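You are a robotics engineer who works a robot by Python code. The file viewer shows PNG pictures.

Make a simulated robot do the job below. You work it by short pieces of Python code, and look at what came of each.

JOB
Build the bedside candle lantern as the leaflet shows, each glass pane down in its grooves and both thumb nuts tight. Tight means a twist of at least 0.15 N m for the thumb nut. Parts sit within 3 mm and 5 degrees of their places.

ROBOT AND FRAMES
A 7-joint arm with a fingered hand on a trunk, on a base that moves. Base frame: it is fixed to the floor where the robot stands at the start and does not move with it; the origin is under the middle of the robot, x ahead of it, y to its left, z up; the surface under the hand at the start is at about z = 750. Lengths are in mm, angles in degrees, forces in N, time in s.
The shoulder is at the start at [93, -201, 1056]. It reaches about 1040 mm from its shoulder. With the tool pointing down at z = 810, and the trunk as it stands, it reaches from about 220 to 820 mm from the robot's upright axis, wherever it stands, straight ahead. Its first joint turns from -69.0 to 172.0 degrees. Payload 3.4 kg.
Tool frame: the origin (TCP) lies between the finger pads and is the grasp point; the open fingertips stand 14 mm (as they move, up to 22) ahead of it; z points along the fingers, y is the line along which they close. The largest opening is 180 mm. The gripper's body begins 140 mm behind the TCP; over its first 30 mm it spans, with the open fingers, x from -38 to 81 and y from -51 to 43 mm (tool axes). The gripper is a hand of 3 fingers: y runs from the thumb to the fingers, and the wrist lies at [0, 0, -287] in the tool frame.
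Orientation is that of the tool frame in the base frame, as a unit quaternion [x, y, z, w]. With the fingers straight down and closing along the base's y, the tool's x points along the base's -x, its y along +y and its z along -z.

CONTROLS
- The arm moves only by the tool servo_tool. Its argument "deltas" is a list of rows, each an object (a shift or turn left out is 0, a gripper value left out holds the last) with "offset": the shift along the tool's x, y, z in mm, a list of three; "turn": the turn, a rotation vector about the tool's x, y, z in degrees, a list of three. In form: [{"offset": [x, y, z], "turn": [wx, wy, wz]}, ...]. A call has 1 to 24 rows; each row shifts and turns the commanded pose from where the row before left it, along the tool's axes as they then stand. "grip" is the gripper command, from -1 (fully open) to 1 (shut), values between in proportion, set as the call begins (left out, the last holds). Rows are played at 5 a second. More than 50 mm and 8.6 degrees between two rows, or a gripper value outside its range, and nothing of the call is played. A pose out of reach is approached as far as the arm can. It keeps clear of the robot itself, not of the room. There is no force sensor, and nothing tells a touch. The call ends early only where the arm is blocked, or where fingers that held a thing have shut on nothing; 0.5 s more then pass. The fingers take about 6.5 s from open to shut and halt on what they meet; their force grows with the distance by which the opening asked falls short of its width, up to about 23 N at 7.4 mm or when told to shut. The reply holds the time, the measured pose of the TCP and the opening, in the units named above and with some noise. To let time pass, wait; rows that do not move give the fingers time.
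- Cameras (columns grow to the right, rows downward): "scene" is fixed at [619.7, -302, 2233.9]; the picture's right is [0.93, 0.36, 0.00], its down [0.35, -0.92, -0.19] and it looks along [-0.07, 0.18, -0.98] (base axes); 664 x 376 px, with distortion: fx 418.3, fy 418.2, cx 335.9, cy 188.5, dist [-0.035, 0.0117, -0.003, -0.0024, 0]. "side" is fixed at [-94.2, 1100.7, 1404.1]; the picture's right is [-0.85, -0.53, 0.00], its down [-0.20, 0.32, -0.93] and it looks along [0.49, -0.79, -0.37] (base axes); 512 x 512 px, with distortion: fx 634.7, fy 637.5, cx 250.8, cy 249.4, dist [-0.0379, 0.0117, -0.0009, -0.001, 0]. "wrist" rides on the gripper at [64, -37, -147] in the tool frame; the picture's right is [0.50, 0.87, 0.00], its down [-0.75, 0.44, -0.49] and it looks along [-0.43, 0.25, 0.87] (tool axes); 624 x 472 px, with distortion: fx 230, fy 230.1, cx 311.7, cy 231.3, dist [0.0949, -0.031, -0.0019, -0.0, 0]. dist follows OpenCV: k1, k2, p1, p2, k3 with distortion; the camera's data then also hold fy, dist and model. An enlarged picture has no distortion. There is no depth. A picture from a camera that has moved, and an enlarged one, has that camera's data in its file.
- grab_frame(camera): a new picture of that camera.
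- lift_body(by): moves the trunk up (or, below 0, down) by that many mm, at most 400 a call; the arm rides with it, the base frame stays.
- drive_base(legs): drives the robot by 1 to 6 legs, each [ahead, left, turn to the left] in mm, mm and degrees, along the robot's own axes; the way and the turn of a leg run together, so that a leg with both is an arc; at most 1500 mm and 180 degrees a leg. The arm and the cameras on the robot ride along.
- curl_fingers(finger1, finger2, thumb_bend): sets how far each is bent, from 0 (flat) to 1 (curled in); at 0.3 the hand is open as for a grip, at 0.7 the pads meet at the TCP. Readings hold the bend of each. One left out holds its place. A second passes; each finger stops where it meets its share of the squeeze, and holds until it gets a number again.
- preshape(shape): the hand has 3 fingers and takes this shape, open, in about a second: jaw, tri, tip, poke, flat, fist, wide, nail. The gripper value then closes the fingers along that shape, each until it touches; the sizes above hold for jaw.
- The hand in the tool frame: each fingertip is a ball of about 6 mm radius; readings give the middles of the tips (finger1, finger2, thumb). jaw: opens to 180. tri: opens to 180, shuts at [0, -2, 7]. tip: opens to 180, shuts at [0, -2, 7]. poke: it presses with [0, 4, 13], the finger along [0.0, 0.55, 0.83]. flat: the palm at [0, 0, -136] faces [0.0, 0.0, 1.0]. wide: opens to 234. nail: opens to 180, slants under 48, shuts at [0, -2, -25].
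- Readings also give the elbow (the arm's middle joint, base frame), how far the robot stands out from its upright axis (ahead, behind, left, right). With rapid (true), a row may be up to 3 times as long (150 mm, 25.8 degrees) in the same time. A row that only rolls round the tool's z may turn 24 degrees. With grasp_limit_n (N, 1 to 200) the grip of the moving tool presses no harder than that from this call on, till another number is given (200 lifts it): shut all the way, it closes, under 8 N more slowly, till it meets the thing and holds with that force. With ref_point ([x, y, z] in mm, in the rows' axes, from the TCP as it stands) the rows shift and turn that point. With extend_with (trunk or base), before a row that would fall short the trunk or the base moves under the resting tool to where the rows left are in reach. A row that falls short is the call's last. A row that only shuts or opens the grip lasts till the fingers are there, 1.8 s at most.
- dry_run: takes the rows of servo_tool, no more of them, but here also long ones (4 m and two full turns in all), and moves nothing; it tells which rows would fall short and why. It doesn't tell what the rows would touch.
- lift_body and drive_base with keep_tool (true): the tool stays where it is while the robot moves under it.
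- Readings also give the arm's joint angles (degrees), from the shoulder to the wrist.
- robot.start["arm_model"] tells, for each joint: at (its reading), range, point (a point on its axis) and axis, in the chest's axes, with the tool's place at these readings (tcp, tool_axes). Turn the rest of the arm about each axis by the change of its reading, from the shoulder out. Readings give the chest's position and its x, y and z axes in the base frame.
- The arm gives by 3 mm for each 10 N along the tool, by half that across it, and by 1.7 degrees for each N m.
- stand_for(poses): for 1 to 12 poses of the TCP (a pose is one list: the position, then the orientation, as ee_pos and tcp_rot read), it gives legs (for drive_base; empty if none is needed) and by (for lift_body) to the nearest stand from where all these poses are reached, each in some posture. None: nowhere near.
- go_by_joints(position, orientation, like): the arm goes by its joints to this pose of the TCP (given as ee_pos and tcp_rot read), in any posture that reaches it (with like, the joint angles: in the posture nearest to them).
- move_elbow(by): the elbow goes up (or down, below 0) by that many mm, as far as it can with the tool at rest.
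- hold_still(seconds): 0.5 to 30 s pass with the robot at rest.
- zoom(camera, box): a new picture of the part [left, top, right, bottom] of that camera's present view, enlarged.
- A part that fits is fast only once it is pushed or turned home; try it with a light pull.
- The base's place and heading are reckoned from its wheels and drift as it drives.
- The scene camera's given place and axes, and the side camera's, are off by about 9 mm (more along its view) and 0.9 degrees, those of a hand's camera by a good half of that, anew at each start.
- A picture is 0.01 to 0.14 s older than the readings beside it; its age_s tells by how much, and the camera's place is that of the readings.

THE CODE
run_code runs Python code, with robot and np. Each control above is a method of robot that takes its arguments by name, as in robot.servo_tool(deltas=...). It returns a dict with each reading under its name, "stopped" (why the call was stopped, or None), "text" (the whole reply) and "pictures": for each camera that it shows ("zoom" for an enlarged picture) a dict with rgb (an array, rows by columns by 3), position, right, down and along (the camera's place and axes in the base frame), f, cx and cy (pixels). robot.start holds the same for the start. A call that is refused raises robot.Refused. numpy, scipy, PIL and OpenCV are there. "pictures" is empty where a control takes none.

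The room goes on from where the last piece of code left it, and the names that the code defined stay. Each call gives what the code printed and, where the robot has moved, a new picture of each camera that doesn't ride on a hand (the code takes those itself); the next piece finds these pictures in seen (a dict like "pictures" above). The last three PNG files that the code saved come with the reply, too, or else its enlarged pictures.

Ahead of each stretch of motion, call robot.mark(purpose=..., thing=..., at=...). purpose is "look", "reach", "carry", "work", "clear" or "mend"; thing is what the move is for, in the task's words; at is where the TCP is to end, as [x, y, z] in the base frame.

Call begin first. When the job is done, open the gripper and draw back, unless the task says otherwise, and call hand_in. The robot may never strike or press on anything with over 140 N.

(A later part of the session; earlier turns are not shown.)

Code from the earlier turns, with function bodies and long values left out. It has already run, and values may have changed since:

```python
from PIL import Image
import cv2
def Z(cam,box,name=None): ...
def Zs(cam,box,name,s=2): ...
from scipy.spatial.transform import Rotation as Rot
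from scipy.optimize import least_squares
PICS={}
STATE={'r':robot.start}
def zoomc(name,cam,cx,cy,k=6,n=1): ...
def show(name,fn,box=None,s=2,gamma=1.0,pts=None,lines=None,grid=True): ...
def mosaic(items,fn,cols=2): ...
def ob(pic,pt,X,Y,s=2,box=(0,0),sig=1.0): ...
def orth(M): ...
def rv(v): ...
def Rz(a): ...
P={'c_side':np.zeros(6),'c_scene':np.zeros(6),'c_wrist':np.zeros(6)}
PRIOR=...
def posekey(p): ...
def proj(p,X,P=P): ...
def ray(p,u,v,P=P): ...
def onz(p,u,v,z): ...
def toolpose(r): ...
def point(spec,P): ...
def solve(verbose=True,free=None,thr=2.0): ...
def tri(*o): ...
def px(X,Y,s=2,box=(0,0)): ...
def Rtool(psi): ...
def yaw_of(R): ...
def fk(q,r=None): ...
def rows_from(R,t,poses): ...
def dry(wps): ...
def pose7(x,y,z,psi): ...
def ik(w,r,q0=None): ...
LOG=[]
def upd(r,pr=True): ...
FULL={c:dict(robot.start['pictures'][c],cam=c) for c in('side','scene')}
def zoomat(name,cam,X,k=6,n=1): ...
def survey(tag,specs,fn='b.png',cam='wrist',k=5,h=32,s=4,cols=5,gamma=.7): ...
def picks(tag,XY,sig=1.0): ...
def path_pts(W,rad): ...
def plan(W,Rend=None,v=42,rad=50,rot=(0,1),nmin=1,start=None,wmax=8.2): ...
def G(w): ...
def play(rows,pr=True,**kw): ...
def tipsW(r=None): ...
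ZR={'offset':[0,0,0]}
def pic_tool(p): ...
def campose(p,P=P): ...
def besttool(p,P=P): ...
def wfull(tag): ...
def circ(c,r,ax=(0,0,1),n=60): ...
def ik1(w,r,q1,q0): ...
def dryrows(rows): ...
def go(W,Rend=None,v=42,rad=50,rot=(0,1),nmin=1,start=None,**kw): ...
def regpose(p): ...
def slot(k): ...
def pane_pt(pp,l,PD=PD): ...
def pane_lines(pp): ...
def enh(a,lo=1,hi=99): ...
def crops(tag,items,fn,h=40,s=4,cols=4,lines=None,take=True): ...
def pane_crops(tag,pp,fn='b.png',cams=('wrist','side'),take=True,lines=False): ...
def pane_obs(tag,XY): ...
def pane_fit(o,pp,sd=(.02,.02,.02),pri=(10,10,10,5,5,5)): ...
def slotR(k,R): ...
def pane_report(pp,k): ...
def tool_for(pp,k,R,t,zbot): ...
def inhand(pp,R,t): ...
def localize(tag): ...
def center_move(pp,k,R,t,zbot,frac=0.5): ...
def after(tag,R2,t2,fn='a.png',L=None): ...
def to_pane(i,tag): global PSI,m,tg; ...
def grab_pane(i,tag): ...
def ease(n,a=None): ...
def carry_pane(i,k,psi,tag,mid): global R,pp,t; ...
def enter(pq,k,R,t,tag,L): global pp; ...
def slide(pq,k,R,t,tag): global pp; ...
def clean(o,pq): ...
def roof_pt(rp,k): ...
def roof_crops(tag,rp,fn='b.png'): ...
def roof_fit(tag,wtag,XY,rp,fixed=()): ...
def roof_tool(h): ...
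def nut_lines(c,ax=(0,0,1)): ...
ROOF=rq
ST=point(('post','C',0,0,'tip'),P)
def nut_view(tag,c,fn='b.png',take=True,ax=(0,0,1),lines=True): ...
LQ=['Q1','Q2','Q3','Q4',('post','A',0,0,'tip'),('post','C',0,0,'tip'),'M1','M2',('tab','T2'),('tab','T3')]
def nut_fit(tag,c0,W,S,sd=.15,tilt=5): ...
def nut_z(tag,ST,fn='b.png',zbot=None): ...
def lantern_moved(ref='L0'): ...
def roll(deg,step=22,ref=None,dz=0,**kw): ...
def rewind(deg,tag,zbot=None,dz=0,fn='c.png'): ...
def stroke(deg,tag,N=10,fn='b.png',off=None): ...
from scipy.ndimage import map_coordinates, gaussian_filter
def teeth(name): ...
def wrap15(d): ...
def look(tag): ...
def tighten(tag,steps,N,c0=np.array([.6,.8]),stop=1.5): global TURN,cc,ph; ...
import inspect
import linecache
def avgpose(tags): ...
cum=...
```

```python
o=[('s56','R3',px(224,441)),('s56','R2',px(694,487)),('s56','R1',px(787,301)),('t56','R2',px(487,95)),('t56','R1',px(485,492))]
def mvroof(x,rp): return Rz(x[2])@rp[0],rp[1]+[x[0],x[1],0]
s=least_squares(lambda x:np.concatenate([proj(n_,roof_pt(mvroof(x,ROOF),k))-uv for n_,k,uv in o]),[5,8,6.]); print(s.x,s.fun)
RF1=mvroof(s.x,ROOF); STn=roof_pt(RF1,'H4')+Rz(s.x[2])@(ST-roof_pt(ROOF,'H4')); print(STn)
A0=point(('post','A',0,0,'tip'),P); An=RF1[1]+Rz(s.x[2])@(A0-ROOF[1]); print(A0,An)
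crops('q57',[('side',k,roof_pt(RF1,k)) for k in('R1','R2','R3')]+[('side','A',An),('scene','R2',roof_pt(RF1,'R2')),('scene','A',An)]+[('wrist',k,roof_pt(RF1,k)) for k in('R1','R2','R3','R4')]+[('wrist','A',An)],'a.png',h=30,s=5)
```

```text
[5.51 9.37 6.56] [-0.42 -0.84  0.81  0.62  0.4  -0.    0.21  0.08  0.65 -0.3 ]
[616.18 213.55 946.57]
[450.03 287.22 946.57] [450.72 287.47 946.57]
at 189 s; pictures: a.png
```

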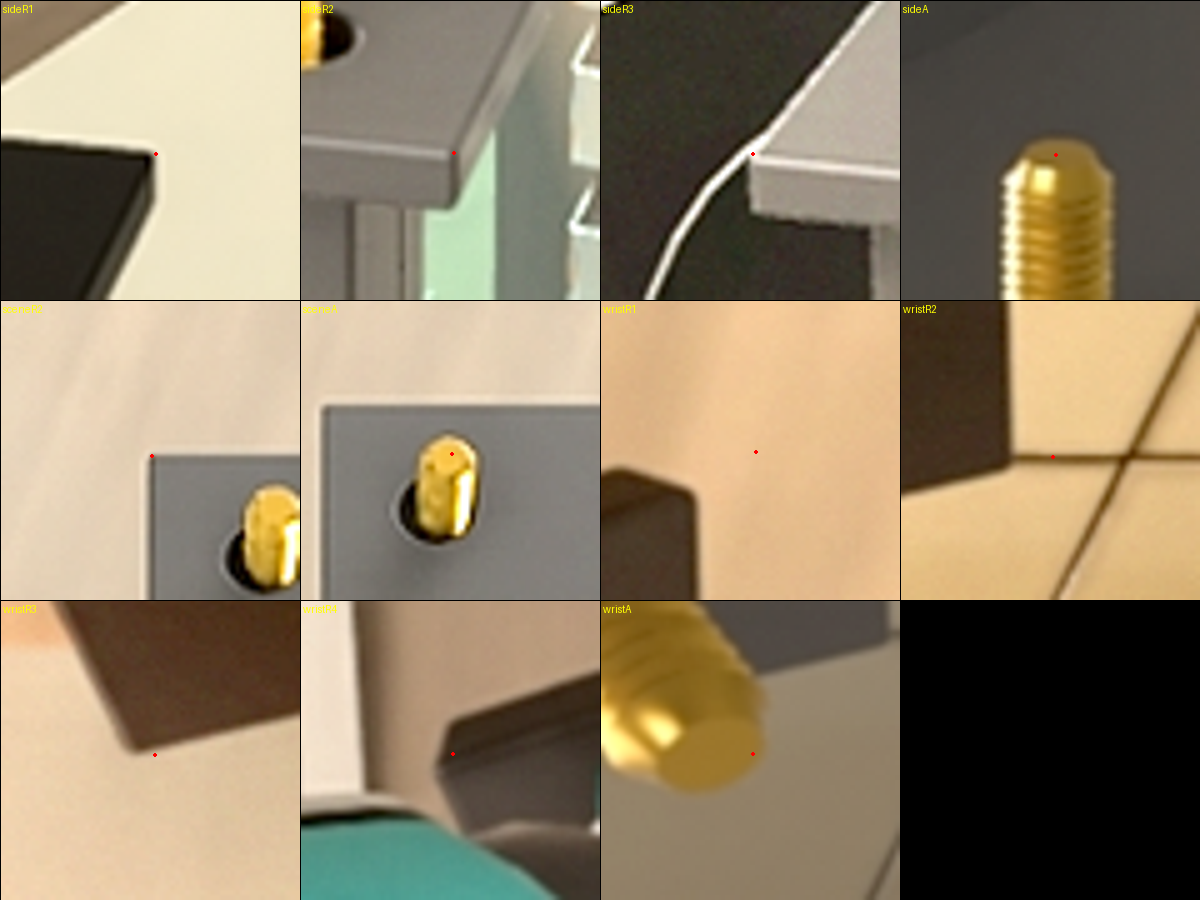

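```python
ROOF_OLD=ROOF; BASE_OLD=P['base'].copy(); ST_OLD=ST.copy()
RF2=roof_fit('q57','w57',[(155,154),(453,153),(751,157),(151,456),(697,492),(1012,468),(135,753),(438,768)],RF1)
print(RF2[1]-RF1[1],np.degrees(Rot.from_matrix(RF2[0]@RF1[0].T).as_rotvec()))
R,t=besttool('w57'); print(t,yaw_of(R),np.degrees(R[:2,2]),P[posekey(PICS['w57'])],PRIOR[posekey(PICS['w57'])])
print({k:P[k] for k in('Q1','Q2','Q3','Q4','M1','M2','T2','T3')}, [k for k in P if isinstance(k,str)])
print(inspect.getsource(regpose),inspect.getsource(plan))
```

```text
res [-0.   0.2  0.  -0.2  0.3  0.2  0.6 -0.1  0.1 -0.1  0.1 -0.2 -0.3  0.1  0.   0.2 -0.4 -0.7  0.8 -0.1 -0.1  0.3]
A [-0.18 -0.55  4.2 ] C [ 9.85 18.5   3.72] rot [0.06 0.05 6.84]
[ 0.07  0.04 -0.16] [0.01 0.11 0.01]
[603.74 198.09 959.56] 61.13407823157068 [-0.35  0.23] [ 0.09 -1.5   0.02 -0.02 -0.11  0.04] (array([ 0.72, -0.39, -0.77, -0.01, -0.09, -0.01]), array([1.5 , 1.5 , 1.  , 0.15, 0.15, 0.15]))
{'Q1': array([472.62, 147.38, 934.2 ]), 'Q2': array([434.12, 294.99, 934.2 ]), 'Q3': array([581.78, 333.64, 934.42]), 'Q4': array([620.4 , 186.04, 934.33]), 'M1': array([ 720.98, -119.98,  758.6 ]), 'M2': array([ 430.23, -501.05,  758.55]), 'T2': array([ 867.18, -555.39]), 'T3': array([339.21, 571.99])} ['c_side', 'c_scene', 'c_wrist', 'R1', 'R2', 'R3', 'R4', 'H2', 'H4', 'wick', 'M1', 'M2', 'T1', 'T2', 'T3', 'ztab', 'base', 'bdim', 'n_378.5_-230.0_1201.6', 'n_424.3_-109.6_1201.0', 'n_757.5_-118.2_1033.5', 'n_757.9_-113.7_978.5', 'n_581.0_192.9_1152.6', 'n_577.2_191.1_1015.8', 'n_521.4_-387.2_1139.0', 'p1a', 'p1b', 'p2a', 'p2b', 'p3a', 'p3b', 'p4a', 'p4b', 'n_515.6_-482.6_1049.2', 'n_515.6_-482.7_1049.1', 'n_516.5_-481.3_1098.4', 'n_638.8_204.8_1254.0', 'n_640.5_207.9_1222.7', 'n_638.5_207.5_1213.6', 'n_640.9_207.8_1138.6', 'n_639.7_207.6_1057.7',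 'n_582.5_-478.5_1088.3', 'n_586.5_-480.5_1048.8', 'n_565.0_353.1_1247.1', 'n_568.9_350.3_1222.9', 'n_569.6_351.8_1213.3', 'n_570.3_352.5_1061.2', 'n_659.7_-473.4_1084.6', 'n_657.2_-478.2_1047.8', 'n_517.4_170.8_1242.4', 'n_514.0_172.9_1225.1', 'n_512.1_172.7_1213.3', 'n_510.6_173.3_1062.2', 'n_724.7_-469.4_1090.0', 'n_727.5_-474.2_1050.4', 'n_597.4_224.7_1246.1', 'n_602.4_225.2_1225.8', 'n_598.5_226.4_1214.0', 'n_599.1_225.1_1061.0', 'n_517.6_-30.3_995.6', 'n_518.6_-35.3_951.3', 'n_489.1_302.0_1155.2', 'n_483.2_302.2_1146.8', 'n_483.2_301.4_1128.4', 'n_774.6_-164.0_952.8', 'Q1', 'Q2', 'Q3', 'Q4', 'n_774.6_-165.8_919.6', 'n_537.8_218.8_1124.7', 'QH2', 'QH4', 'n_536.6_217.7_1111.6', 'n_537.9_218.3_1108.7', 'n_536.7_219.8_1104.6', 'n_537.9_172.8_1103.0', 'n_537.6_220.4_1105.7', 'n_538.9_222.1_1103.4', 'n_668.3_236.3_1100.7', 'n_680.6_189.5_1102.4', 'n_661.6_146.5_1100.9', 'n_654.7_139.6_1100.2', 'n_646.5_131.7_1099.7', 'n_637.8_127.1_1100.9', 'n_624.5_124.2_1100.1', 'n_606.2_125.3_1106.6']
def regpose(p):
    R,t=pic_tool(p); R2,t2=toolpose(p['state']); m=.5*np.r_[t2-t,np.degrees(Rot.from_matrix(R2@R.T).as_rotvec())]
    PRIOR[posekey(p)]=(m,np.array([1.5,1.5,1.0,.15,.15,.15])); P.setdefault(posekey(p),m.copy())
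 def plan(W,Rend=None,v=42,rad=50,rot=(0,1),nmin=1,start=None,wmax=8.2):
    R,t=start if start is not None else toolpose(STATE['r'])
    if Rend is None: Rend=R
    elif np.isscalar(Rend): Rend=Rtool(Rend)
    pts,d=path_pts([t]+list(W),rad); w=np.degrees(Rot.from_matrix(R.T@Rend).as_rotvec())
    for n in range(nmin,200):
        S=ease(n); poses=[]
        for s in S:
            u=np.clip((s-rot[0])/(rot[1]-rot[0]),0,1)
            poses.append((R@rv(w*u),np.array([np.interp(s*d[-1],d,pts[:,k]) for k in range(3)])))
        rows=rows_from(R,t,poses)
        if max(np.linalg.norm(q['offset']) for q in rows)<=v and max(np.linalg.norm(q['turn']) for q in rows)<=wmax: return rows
at 189 s; pictures: none, as the robot has not moved
```

```python
def move_model(x,rp0):
    global ROOF,ST
    T=lambda X:rp0[1]+[x[0],x[1],0]+Rz(x[2])@(np.asarray(X)-rp0[1])
    b=P['base']; P['base']=np.r_[T(np.r_[b[:2],0])[:2],b[2]+x[2]]
    for k in('Q1','Q2','Q3','Q4'): P[k]=T(P[k])
    ST=T(ST); ROOF=mvroof(x,rp0)
move_model([5.56,9.40,6.565],ROOF_OLD); print(P['base'],ST)
zoomat('L0','side',np.r_[P['base'][:2],780],5,4)
R,t=besttool('w57')
robot.mark(purpose='mend',thing='thumb nut',at=[float(ST[0]),float(ST[1]),980.])
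go([t+[-1,-1,20]],R,v=16,start=(R,t))
go([np.r_[ST[:2],979.]],61,v=10,nmin=6,start=(R,t+[-1,-1,20]),grip=G(40))
lantern_moved()
after('w58',Rtool(61),np.r_[ST[:2],979.],L=LQ)
NC=ST+[0,0,-12.05+19.6]; nut_view('58',NC); show('w58','c.png',gamma=.7)
```

```text
[533.49 250.54  20.94] [616.23 213.59 946.57]
2 rows to [602.74 197.09 979.56]
t 191.3 stop None pos [602.6 196.3 976.2] yaw 61.34 zaxis [-0.37  0.18] w 0.0 
  q [120.7, 9.1, -117.1, 76.2, -58.9, 76.5, 85.6] tips [[-9.6, 7.1, 4.4], [-2.7, -13.6, 3.9], [-0.1, 4.5, 5.2]] 
  base [43.6, 116.2, 0.3] chest [75.6, 116.7, 1180.3]
6 rows to [616.23 213.59 979.  ]
t 193.0 stop None pos [617.8 212.1 975. ] yaw 61.59 zaxis [ 0.12 -0.2 ] w 39.1 
  q [119.7, 6.1, -117.0, 71.5, -58.7, 77.3, 84.3] tips [[23.0, 12.7, 7.4], [-21.7, 12.8, 8.0], [0.0, -25.8, 7.1]] 
  base [43.5, 116.2, 0.3] chest [75.7, 116.9, 1180.3]
lantern foot shift (mm right, mm down, match) [[0.0, 0.0, 1.0], [0.0, 0.0, 1.0], [0.0, 0.0, 1.0]]
reading - picture [-0.71 -1.96 -2.52 -0.06 -0.01  0.12]
at 193 s; pictures: scene, side, a.png, b.png, c.png
```

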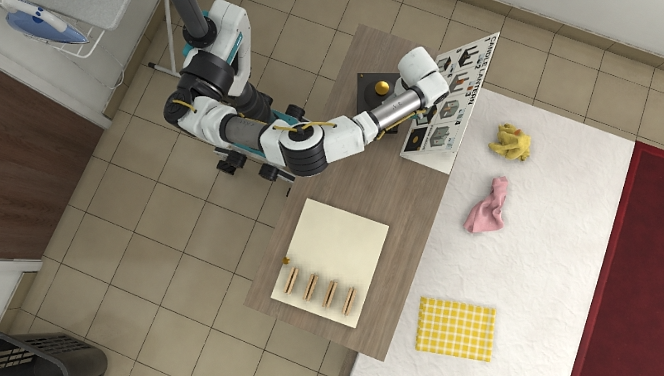

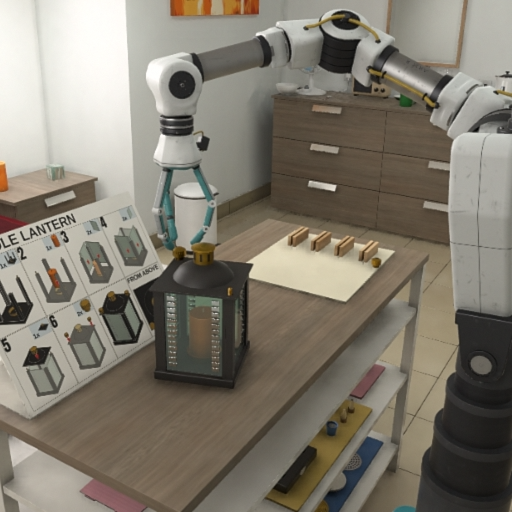

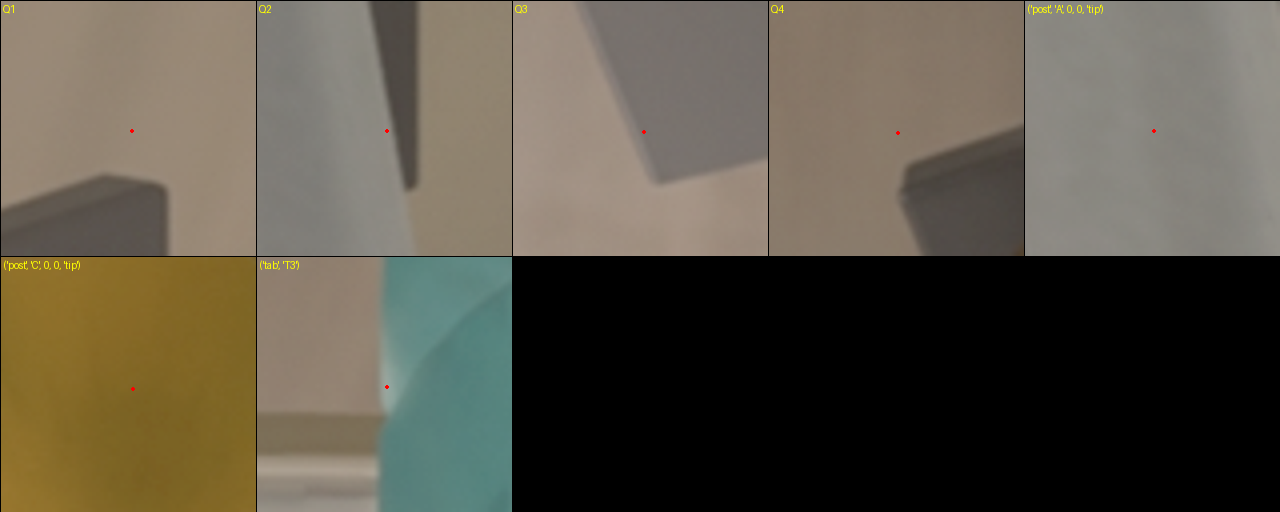

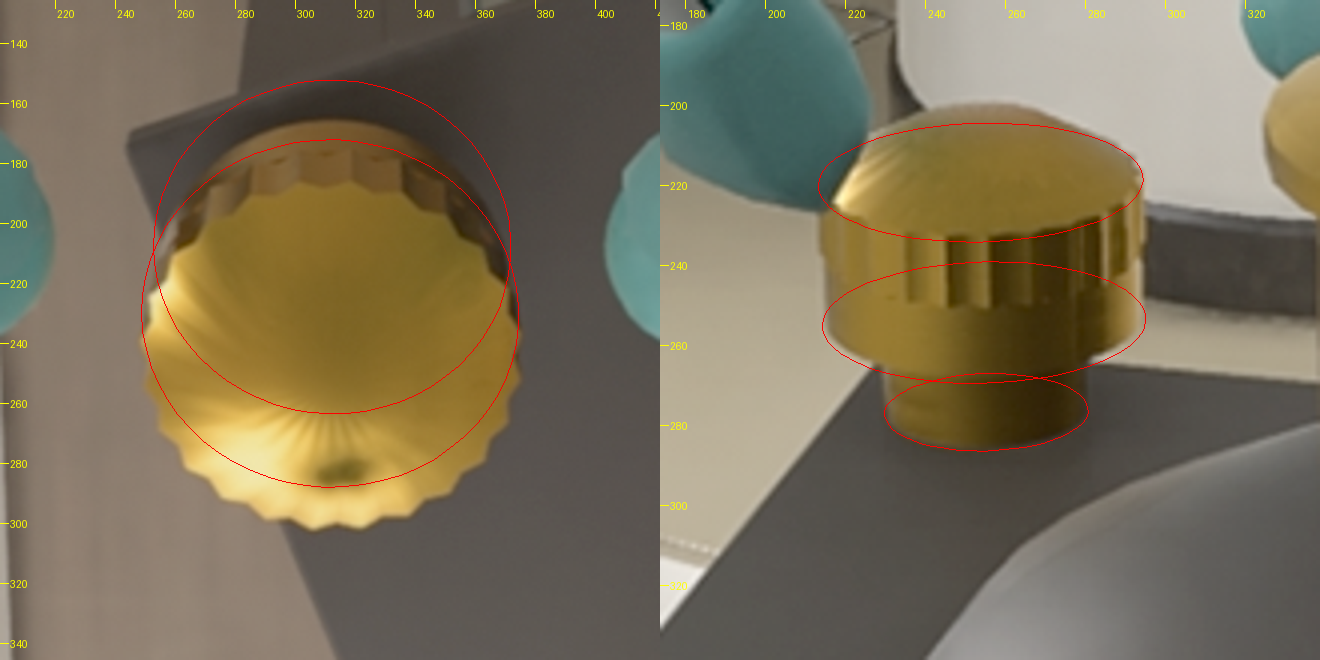

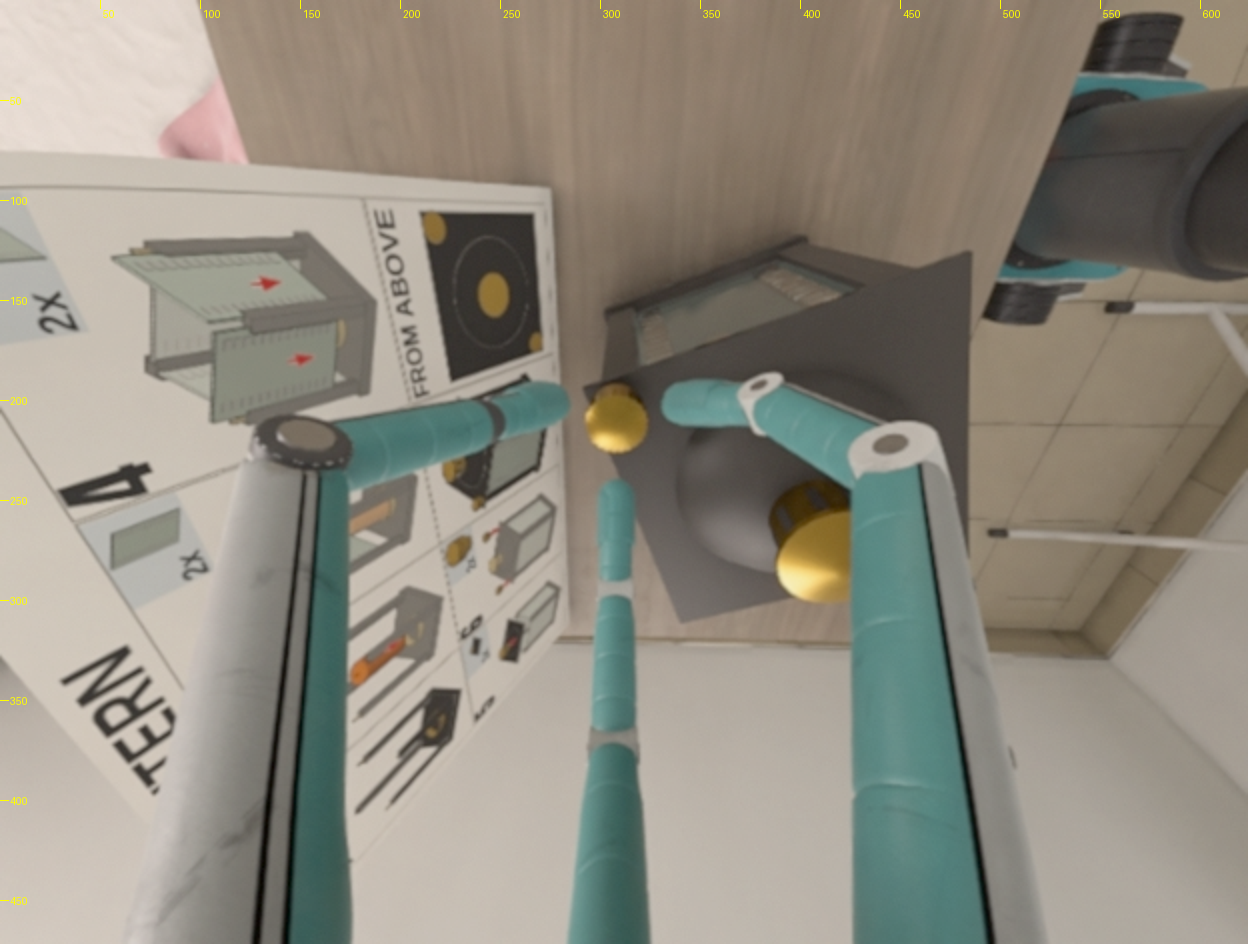

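```python
picks('w58',[(168,186),(418,188),(656,185),(897,194)])
R,t=localize('w58'); print(t,yaw_of(R),np.degrees(R[:2,2]))
def teeth(name,c=(.9,.9,-1.8)):
    p=PICS[name]; R,t=pic_tool(p)
    if posekey(p) in P: R,t=besttool(p)
    a=gaussian_filter(p['rgb'].astype(float),(.7,.7,0)); a=(a/255)**.7; f=a[...,0]+.3*a[...,1]-1.1*a[...,2]
    th=np.radians(np.arange(0,360,1.)); rr=np.arange(10.3,14.6,.05); c=np.array(c,float)
    for it in range(4):
        X=c+np.stack([np.outer(np.cos(th),rr),np.outer(np.sin(th),rr),np.zeros((360,len(rr)))],-1)
        uv=proj(p,t+X@R.T); v=map_coordinates(f,[uv[...,1],uv[...,0]],order=1); g=-np.gradient(gaussian_filter(v,(0,2)),axis=1)
        re=rr[g.argmax(1)]; w=np.ones(360)
        A=np.c_[np.ones(360),np.cos(th),np.sin(th),np.cos(24*th),np.sin(24*th)]
        for j in range(6):
            s=np.linalg.lstsq(A*w[:,None],re*w,rcond=None)[0]; w=1/(1+((re-A@s)/(.5 if j<2 else .15))**2)
        c[:2]+=s[1:3]
    return np.degrees(np.arctan2(s[4],s[3]))/24,np.hypot(*s[3:]),c[:2],s[0]
c=R.T@(NC-t); print(c); q=teeth('wn58',c); print(q)
# nut angle relative to lantern (CW positive) = phase - yaw + lantern yaw
print('now',(q[0]-yaw_of(R)+P['base'][2])%15,'before',(-6.89-73.12+BASE_OLD[2])%15)
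```

```text
loc [-2.07 -2.3  -1.17 -0.01 -0.07 -0.01] res [ 0.1 -0.3 -0.4 -0.2 -0.4  0.5  0.6  0.1]
[616.44 211.76 976.35] 61.457710129812135 [ 0.18 -0.15]
[-1.52  1.15 22.22]
(np.float64(5.763625962680138), np.float64(0.21142204993589742), array([-1.6 ,  1.07]), np.float64(12.53911789524386))
now 10.241803430938518 before 9.360887598070505
at 193 s; pictures: none, as the robot has not moved
```

```python
for r in LOG[-34:-10]:
    R_,t_=toolpose(r); print(r['time'],'yaw %.2f'%yaw_of(R_),'q7',r['joint angles'][6],'w',r['grip_width'],end=' | ')
sc=FULL['scene']; sd_=FULL['side']
La=onz(sc,451,19,753); Lb=onz(sc,401,155,753); Lc,e=tri((sc,449,173),(sd_,128,192)); print('\n',La,Lb,Lc,e,P['T1'],P['T2'],P['T3'])
LEAF=np.array([La,Lb,Lc,La+Lc-Lb]); T1_,T2_,T3_=[np.r_[P[k],P['ztab']] for k in('T1','T2','T3')]; TAB=np.array([T3_,T1_,T2_,T3_+T2_-T1_])
from PIL import ImageDraw
def polyl(Q,n=30): return np.concatenate([np.linspace(Q[i],Q[(i+1)%len(Q)],n) for i in range(len(Q))])
def vis(p,X):
    R,t=campose(PICS[p]); q=(X-t)@R; return X[(q[:,2]>0)&(np.hypot(q[:,0],q[:,1])<1.55*q[:,2])]
mosaic([(n_,dict(s=1.2,gamma=.7,lines=[proj(n_,vis(n_,polyl(LEAF))),proj(n_,vis(n_,polyl(TAB)))])) for n_ in('w51','w52_0','w53_0','w55_0')],'a.png')
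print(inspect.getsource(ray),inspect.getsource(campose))
```

```text
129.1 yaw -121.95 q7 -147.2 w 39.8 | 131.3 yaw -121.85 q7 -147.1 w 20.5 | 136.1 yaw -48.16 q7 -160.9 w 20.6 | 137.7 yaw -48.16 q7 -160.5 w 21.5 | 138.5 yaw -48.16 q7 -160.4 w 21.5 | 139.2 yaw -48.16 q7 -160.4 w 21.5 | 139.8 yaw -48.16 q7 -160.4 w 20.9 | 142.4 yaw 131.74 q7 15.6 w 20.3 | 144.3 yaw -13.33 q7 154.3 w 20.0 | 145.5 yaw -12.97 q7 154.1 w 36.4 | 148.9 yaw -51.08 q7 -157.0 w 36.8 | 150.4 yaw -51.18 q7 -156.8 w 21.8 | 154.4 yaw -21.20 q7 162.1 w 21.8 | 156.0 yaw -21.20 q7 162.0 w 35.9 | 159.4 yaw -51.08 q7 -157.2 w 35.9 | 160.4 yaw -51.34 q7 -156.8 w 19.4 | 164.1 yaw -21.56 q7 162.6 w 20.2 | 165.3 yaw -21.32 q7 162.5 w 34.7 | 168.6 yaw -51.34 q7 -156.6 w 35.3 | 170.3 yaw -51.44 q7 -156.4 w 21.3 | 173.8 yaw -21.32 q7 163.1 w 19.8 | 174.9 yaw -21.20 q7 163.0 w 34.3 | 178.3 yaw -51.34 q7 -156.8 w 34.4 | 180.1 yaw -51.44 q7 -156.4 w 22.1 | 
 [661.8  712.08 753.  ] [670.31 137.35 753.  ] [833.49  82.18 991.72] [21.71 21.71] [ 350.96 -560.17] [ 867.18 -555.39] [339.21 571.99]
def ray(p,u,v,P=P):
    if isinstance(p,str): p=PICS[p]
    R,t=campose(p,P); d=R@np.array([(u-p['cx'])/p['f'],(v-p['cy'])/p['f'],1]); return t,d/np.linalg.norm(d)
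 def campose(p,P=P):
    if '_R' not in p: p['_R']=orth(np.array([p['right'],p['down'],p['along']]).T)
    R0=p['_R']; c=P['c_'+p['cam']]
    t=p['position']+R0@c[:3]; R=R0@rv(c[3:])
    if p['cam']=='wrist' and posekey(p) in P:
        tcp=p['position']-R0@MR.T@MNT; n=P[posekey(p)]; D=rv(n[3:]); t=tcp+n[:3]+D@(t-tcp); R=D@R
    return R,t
at 193 s; pictures: a.png
```

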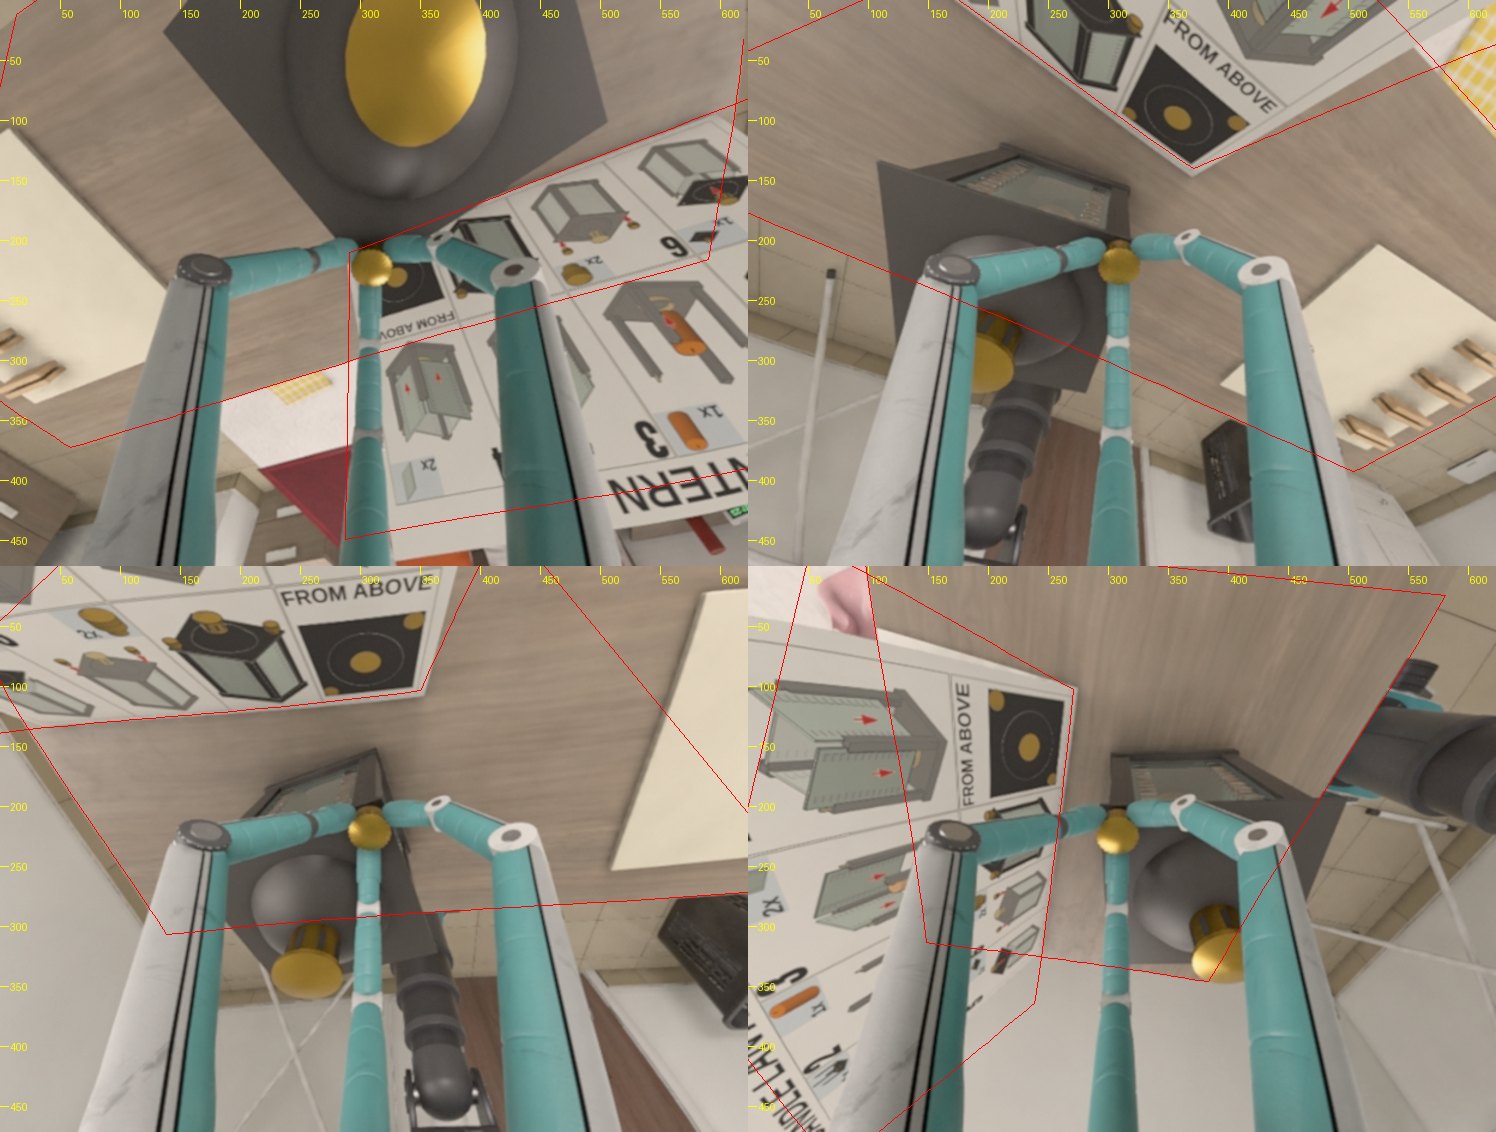

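```python
from scipy.spatial import ConvexHull
FM=Image.new('L',(624,472),0); d=ImageDraw.Draw(FM)
d.polygon([(65,472),(135,205),(200,195),(290,183),(370,180),(420,200),(470,210),(530,472),(420,472),(402,245),(335,228),(330,472),(275,472),(285,232),(198,258),(178,472)],fill=255); FM=np.array(FM)>0
def occl(name,plane):
    m=FM.copy().astype(np.uint8); b=LB_[0]
    X=[np.r_[b[:2],0]+Rz(b[2])@np.array([sx*82,sy*82,z]) for sx in(-1,0,1) for sy in(-1,0,1) for z in(750,840,940)]
    X2=[np.r_[b[:2],0]+np.array([r*np.cos(a),r*np.sin(a),z]) for a in np.arange(0,6.28,.5) for r,z in((58,935),(50,960),(27,1000))]
    hs=[np.array(X),np.array(X2)]+([polyl(np.array([La+[-8,8,0],Lb+[-8,-10,0],Lb+[-8,-10,0]+330*LU,La+[-8,8,0]+330*LU]))] if plane=='T' else [])
    for Xs in hs:
        Xs=vis(name,Xs)
        if len(Xs)>2: cv2.fillConvexPoly(m,cv2.convexHull(proj(name,Xs).astype(np.int32)),1)
    return cv2.dilate(m,np.ones((7,7)))>0
LU=np.array([.42,.006,.907]); LB_=[BASE_OLD]
def hp(name,s=.8):
    g=np.log(PICS[name]['rgb'].astype(float).mean(2)+8); return gaussian_filter(g,s)-gaussian_filter(g,s*3.5)
gx,gy=np.meshgrid(np.arange(365,850,2.),np.arange(-105,560,2.)); GT=np.c_[gx.ravel(),gy.ravel(),np.full(gx.size,P['ztab'][0] if np.ndim(P['ztab']) else P['ztab'])]
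ga,gb=[x.ravel() for x in np.meshgrid(np.arange(8,400,1.5),np.arange(8,270,1.5))]
e1=(La-Lb)/np.linalg.norm(La-Lb); LN=np.cross(e1,LU)
def GL(l,i=slice(None)): return Lb+np.outer(ga[i],e1)+np.outer(gb[i],LU)+np.outer(l[0]+l[1]*ga[i]/200+l[2]*gb[i]/200,LN)
def okpts(name,X,plane):
    R,t=campose(PICS[name]); q=(X-t)@R; ok=(q[:,2]>0)&(np.hypot(q[:,0],q[:,1])<1.45*q[:,2]); uv=np.nan_to_num(proj(name,X)); ok&=(uv[:,0]>8)&(uv[:,0]<615)&(uv[:,1]>8)&(uv[:,1]<463)
    m=occl(name,plane); ii=np.where(ok)[0]; ok[ii]=~m[uv[ii,1].astype(int),uv[ii,0].astype(int)]; return ok
LP=np.zeros(3)
def align(names,pairs,freeL=False,scales=(2.5,1.2,.7),nmax=5000):
    global LP
    ks=[posekey(PICS[n]) for n in names]; rng=np.random.default_rng(0)
    for s_ in scales:
        H={n:hp(n,s_) for pr in pairs for n in pr}; S=[]
        for a,b in pairs:
            iT=np.where(okpts(a,GT,'T')&okpts(b,GT,'T'))[0]; iL=np.where(okpts(a,GL(LP),'L')&okpts(b,GL(LP),'L'))[0]
            S.append((a,b,rng.permutation(iT)[:nmax],rng.permutation(iL)[:nmax]))
        def f(x):
            for j,k in enumerate(ks): P[k]=x[6*j:6*j+6].copy()
            l=x[-3:] if freeL else LP; res=[]
            for a,b,iT,iL in S:
                X=np.r_[GT[iT],GL(l,iL)]; v=[map_coordinates(H[n],proj(n,X)[:,::-1].T,order=1) for n in(a,b)]
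                res.append((v[0]-v[1])/np.r_[np.full(len(iT),.005),np.full(len(iL),.02)])
            return np.concatenate(res+[(P[k]-PRIOR[k][0])/PRIOR[k][1] for k in ks]*8)
        x0=np.concatenate([P[k] for k in ks]+([LP] if freeL else [])); st=np.r_[np.tile([.05,.05,.05,.01,.01,.01],len(ks)),[.1]*3 if freeL else []]
        def J(x):
            f0=f(x); return np.stack([(f(x+st[i]*np.eye(len(x))[i])-f0)/st[i] for i in range(len(x))],1)
        so=least_squares(f,x0,J,loss='soft_l1',max_nfev=10,x_scale=st); f(so.x)
        if freeL: LP=so.x[-3:]
    print('rms',np.sqrt(np.mean(so.fun**2)),LP,[(len(q[2]),len(q[3])) for q in S])
import time; t0=time.time()
nm=['w'+k for k in('52_0','53_0','53_1','54_0','54_1','54_2','55_0')]
align(nm[2:],list(zip(nm[2:-1],nm[3:])),True,(4,2),2000)
align(nm,list(zip(nm[:-1],nm[1:]))+[(nm[2],nm[4]),(nm[4],nm[6]),(nm[2],nm[6])],True,(3,1.5,.8),3000); print(time.time()-t0)
for n_,cum in zip(nm,np.cumsum([127,37,37,8,8,8,11])):
    R_,t_=besttool(n_); print(n_,'%.3f'%((yaw_of(R_)+cum+180)%360-180),t_,np.degrees(R_[:2,2]))
```

```text
rms 1.004226905483563 [-4.57 -1.6  14.34] [(2000, 2000), (2000, 2000), (2000, 2000), (2000, 2000)]
rms 0.9595374034054199 [-6.07 -1.13 17.94] [(3000, 3000), (3000, 3000), (3000, 3000), (3000, 3000), (3000, 3000), (3000, 3000), (3000, 3000), (3000, 3000), (3000, 3000)]
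20.12165403366089
w52_0 -52.044 [610.39 196.95 953.03] [-1.05  0.38]
w53_0 -51.994 [609.96 197.5  954.33] [-0.76  0.38]
w53_1 -51.982 [610.33 197.12 954.5 ] [-0.8   0.43]
w54_0 -51.632 [610.42 196.88 954.2 ] [-0.76  0.46]
w54_1 -51.924 [610.25 196.56 954.25] [-0.76  0.34]
w54_2 -52.045 [610.17 196.58 954.32] [-0.62  0.22]
w55_0 -52.026 [610.32 197.23 954.48] [-0.53  0.1 ]
at 193 s; pictures: none, as the robot has not moved
```

```python
for n_ in nm: k=posekey(PICS[n_]); P[k]=PRIOR[k][0].copy()
def ortho(name,l):
    X=GL(l); uv=np.nan_to_num(proj(name,X)); g=PICS[name]['rgb'].astype(float).mean(2); v=map_coordinates(g,uv[:,::-1].T,order=1)*okpts(name,X,'L')
    return v.reshape(len(np.unique(gb)),-1)[::-1,::-1]
H={n:hp(n,2) for n in nm}; best=[]
ii=np.where(okpts('w53_1',GL([0,0,0]),'L')&okpts('w55_0',GL([0,0,0]),'L'))[0][::7]
for l0 in range(-12,13,3):
  for l2 in range(-60,61,4):
    X=GL([l0,0,l2],ii); v=[map_coordinates(H[n],proj(n,X)[:,::-1].T,order=1) for n in('w53_1','w55_0')]; best.append((np.corrcoef(*v)[0,1],l0,l2))
print(sorted(best)[-5:])
LP=np.array([max(best)[1],0,max(best)[2]],float)
Image.fromarray(np.vstack([np.hstack([ortho(n,LP) for n in nm[:4]]),np.hstack([ortho(n,LP) for n in nm[3:]])]).astype(np.uint8)).save('a.png')
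```

```text
[(np.float64(0.9698055356775022), -6, 12), (np.float64(0.9705681723852568), -12, 28), (np.float64(0.9730917698936198), -9, 24), (np.float64(0.9751108738882988), -6, 16), (np.float64(0.9751933054031099), -9, 20)]
at 193 s; pictures: a.png
```

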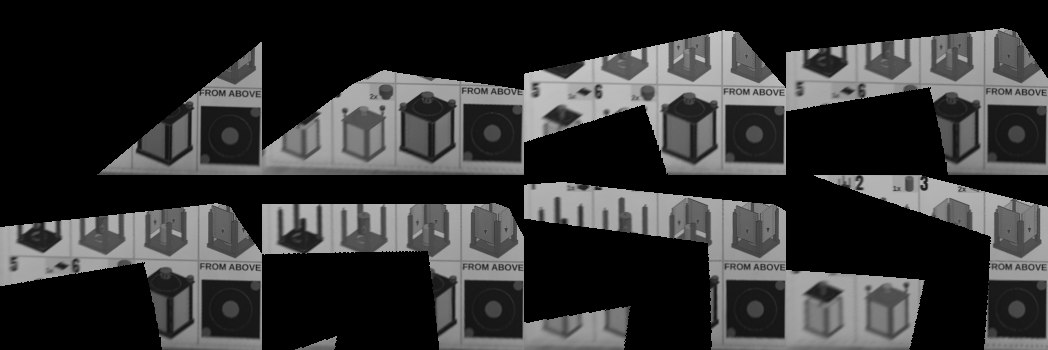

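```python
LB_[0]=P['base']
robot.mark(purpose='mend',thing='thumb nut',at=[float(ST[0]),float(ST[1]),954.])
off=np.r_[q[2]-[.7,.9],c[2]+.3]
play([{'offset':[float(x) for x in off*w]} for w in (.3,.4,.3)])
R2,t2=after('w59',R,t+R@off,L=LQ)
zoomc('y59','wrist',310,221,4,3); print(teeth('y59',(.7,.9,-.3))); nut_z('59',ST,'b.png',-12.05); lantern_moved()
```

```text
t 193.9 stop None pos [618.2 215.8 954. ] yaw 61.34 zaxis [ 0.12 -0.2 ] w 39.1 
  q [118.0, 5.6, -117.6, 71.5, -59.7, 75.7, 84.9] tips [[23.0, 12.7, 7.4], [-21.7, 12.8, 8.0], [0.0, -25.8, 7.1]] 
  base [43.5, 116.2, 0.3] chest [75.8, 116.9, 1180.3]
reading - picture [-1.32  0.37 -0.9  -0.04 -0.04  0.01]
(np.float64(5.799827586080568), np.float64(0.2130696262039212), array([2.52, 0.05]), np.float64(12.377099420645008))
lantern foot shift (mm right, mm down, match) [[0.0, 0.0, 1.0], [0.0, 0.0, 1.0], [0.0, 0.0, 1.0]]
at 194 s; pictures: scene, side, a.png, b.png
```

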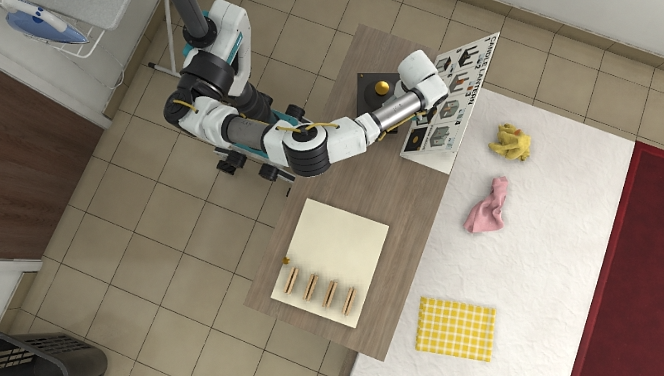

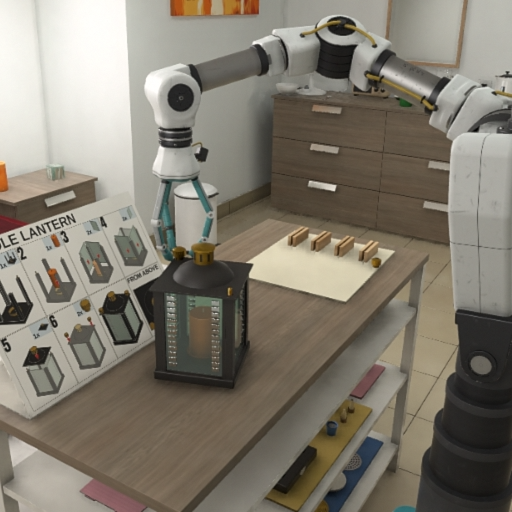

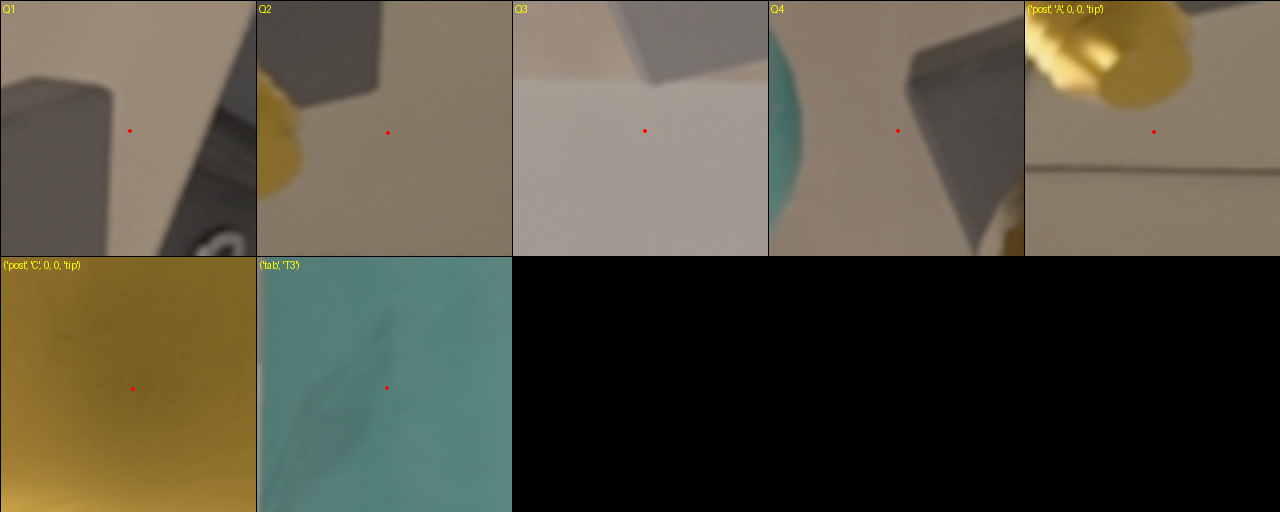

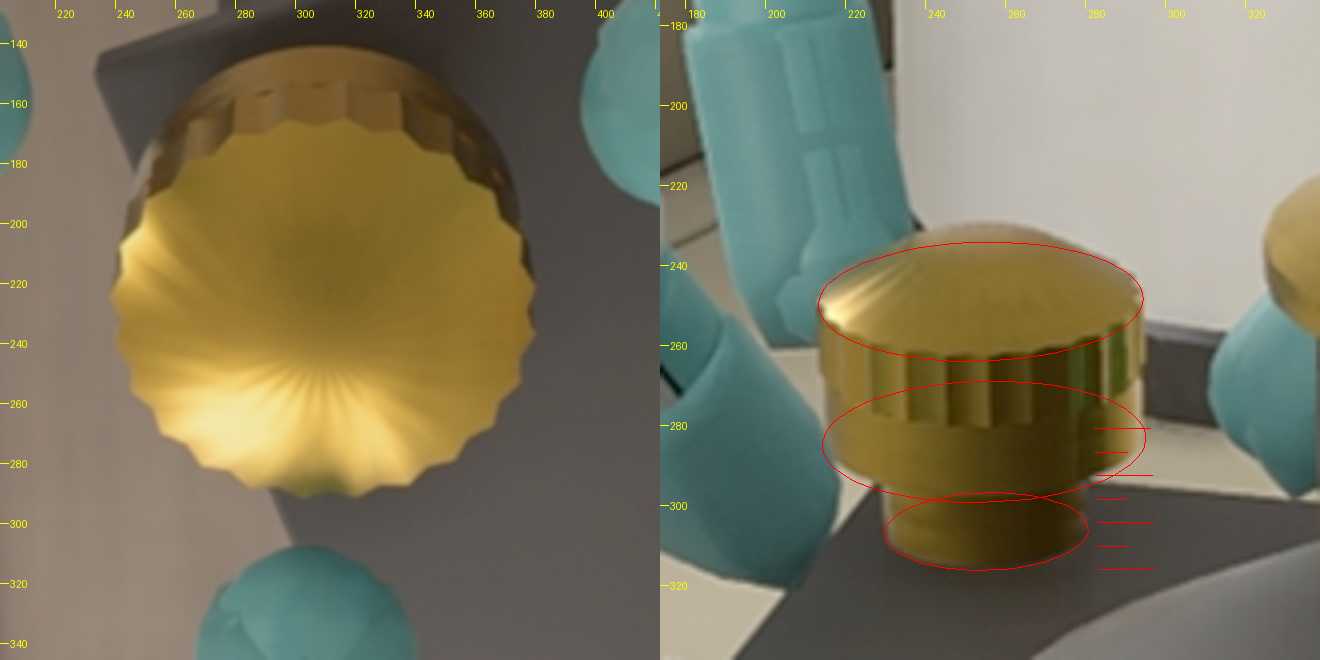

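```python
picks('w59',[(113,90),(379,89),(650,86),(904,89),(1146,72)])
R,t=localize('w59'); c=R.T@(NC-t); print(t,yaw_of(R),c); q=teeth('y59',c); print(q)
for n_ in ['y39','y41','y42','y43','y45s','y45','y47s','y47','y49s','y49']:
    print(n_,np.round(teeth(n_)[2],2),round(teeth(n_)[3],3),np.mean(PICS[n_]['state']['fingertips'],0))
```

```text
loc [-1.85 -0.67  0.69  0.01 -0.03  0.01] res [-0.  -1.  -0.2 -1.   0.   0.2  0.7  0.3 -0.5  2.3]
[617.67 214.77 955.59] 61.34276160271854 [1.72 0.7  1.47]
(np.float64(5.772847371176215), np.float64(0.21894316463273505), array([1.75, 0.49]), np.float64(12.52230878799789))
y39 [1.25 0.86] 12.446 [ 0.53 -0.4   6.07]
y41 [0.43 0.93] 12.407 [ 0.53 -0.2   6.7 ]
y42 [0.71 0.57] 12.509 [ 0.53 -0.2   6.7 ]
y43 [0.29 1.04] 12.493 [ 0.53 -0.2   6.7 ]
y45s [1.36 0.81] 12.294 [0.43 0.67 6.4 ]
y45 [0.97 1.02] 12.474 [0.03 0.1  6.17]
y47s [1.49 1.21] 12.249 [-0.03  1.13  6.93]
y47 [0.64 0.74] 12.419 [-0.2  0.6  7.4]
y49s [0.81 0.89] 12.286 [0.47 0.4  7.33]
y49 [0.39 1.06] 12.428 [-0.13  0.2   7.37]
at 194 s; pictures: none, as the robot has not moved
```

```python
CAMT=np.array([64,-37,-147.])
def nutpos(name,c=(.3,1.,0.)):
    q=teeth(name,c); X=np.r_[q[2],c[2]]; return q[0],CAMT+(X-CAMT)*12.53/q[3]
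def lat(r):
    T=np.array(r['fingertips'])[:,:2]; D=np.array([[-.5,.866],[-.5,-.866],[1,0]]); return (T*D).sum(1)
def look2(tag):
    p=dict(robot.grab_frame(camera='wrist')['pictures']['wrist']); p['cam']='wrist'; p['state']=r=STATE['r']
    p['rgb']=np.mean([p['rgb']]+[robot.grab_frame(camera='wrist')['pictures']['wrist']['rgb'] for i in range(3)],0).round().astype(np.uint8)
    PICS['w'+tag]=p; FULL['wrist']=p; regpose(p); zoomc('y'+tag,'wrist',310,221,4,3); a,X=nutpos('y'+tag)
    print(tag,'phase %.2f'%a,'c',X,'yaw %.2f %.2f'%(yaw_of(toolpose(r)[0]),yaw_of(pic_tool(p)[0])),'q7',r['joint angles'][6],'w',r['grip_width'],'lat',lat(r),'age',p.get('age_s'),r['stopped']); return a,X
look2('60')
play([{'offset':[1.4,-.5,1.5]},ZR,ZR,ZR,ZR],grip=G(18),grasp_limit_n=200)
look2('61'); lantern_moved(); nut_z('61',ST,'b.png',-12.05)
```

```text
60 phase 5.80 c [1.74 0.51 1.53] yaw 61.34 61.33 q7 84.9 w 39.1 lat [-0.5  -0.23  0.  ] age 0.106 None
t 196.0 stop None pos [617.6 213.5 952.1] yaw 61.49 zaxis [ 0.06 -0.1 ] w 21.7 
  q [118.0, 6.0, -117.7, 72.1, -59.9, 75.3, 85.0] tips [[14.5, 7.7, 6.9], [-14.4, 6.6, 7.4], [0.1, -14.7, 5.6]] 
  base [43.5, 116.2, 0.3] chest [76.2, 116.7, 1180.3]
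61 phase 5.87 c [ 0.04  1.28 -1.02] yaw 61.49 61.44 q7 85.0 w 21.7 lat [-0.58  1.48  0.1 ] age 0.094 None
lantern foot shift (mm right, mm down, match) [[0.0, 0.0, 1.0], [0.0, 0.0, 0.99], [0.0, 0.0, 1.0]]
at 196 s; pictures: scene, side, b.png
```

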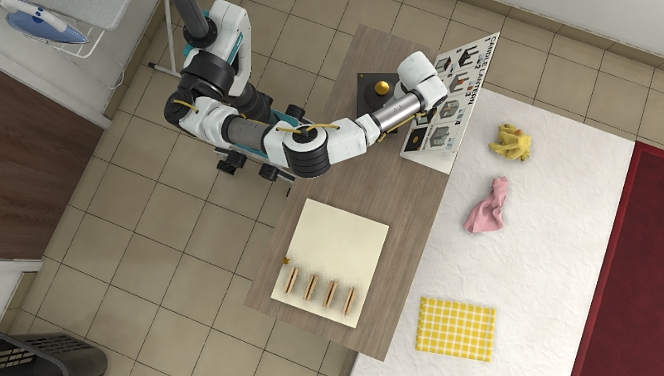

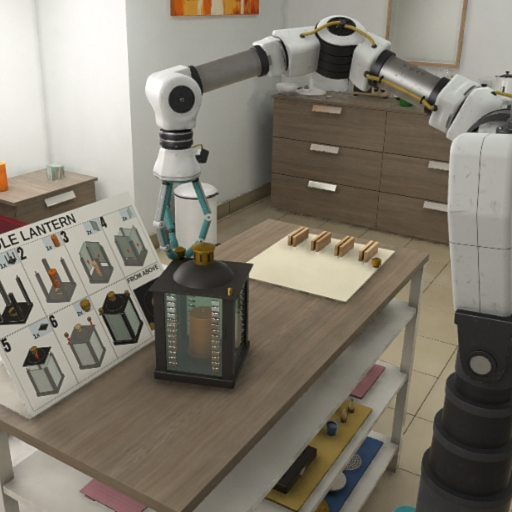

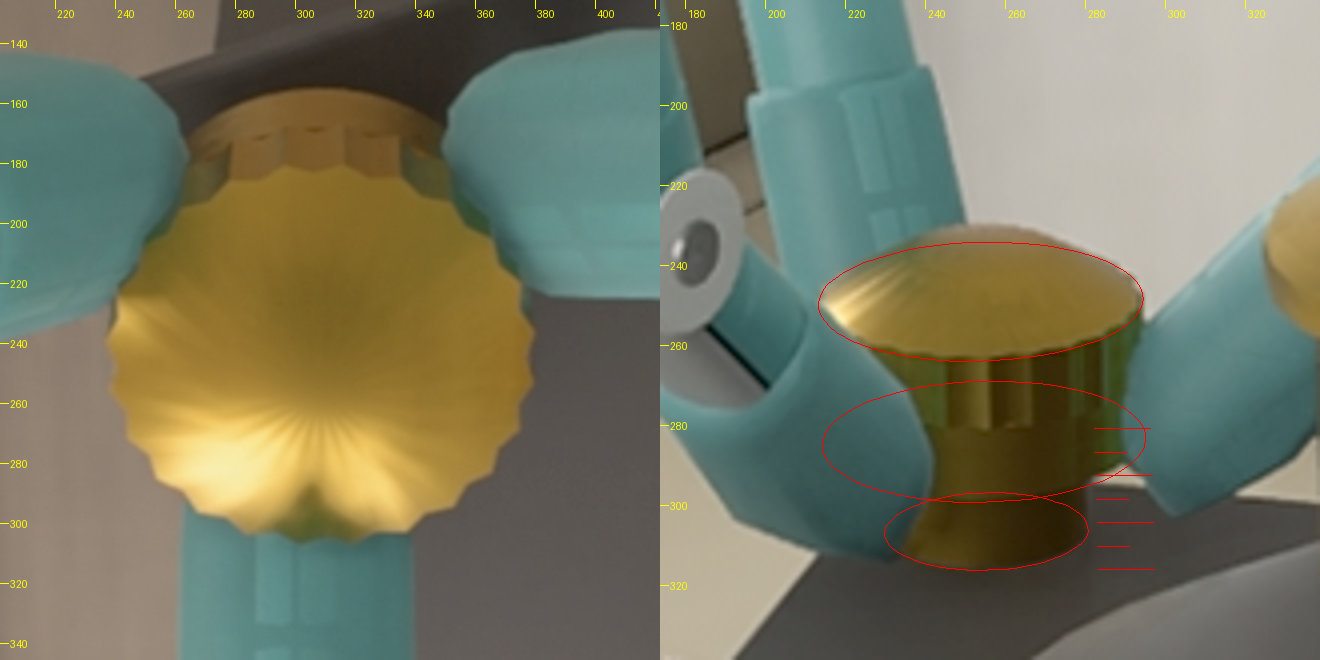

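```python
robot.mark(purpose='work',thing='thumb nut',at=[float(ST[0]),float(ST[1]),953.])
play([{'turn':[0,0,3.5]}]*2+[ZR])
look2('62'); lantern_moved(); nut_z('62',ST,'b.png',-12.05)
def rel(a,b):
    ka,kb=posekey(PICS[a]),posekey(PICS[b]); pr=PRIOR[kb]; PRIOR[kb]=(pr[0],pr[1]*5)
    align([b],[(a,b)],False,(3,1.5,.8),8000); PRIOR[kb]=pr
    (Ra,ta),(Rb,tb)=besttool(a),besttool(b); print(a,b,'turn',np.degrees(Rot.from_matrix(Ra.T@Rb).as_rotvec()).round(3).tolist(),'shift',Ra.T@(tb-ta))
rel('w60','w61'); rel('w61','w62')
```

```text
t 197.0 stop None pos [618.  213.3 952.1] yaw 54.16 zaxis [ 0.21 -0.15] w 21.8 
  q [118.4, 5.9, -118.4, 72.3, -59.2, 74.8, 92.0] tips [[14.9, 7.4, 7.3], [-12.9, 9.0, 5.7], [0.1, -14.7, 5.6]] 
  base [43.6, 116.2, 0.3] chest [76.5, 117.2, 1180.3]
62 phase -1.36 c [ 0.33  1.59 -1.06] yaw 54.16 54.28 q7 92.0 w 21.8 lat [-1.04 -1.34  0.1 ] age 0.097 None
lantern foot shift (mm right, mm down, match) [[0.0, 0.0, 1.0], [0.0, 0.0, 0.99], [0.0, 0.0, 1.0]]
rms 0.7041700243871707 [-9.  0. 20.] [(8000, 8000)]
w60 w61 turn [-0.001, -0.069, -0.076] shift [ 1.47 -0.73  2.99]
rms 0.6338129796470373 [-9.  0. 20.] [(8000, 8000)]
w61 w62 turn [-0.026, -0.066, 7.261] shift [-0.24 -0.39  0.02]
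at 197 s; pictures: scene, side, b.png
```

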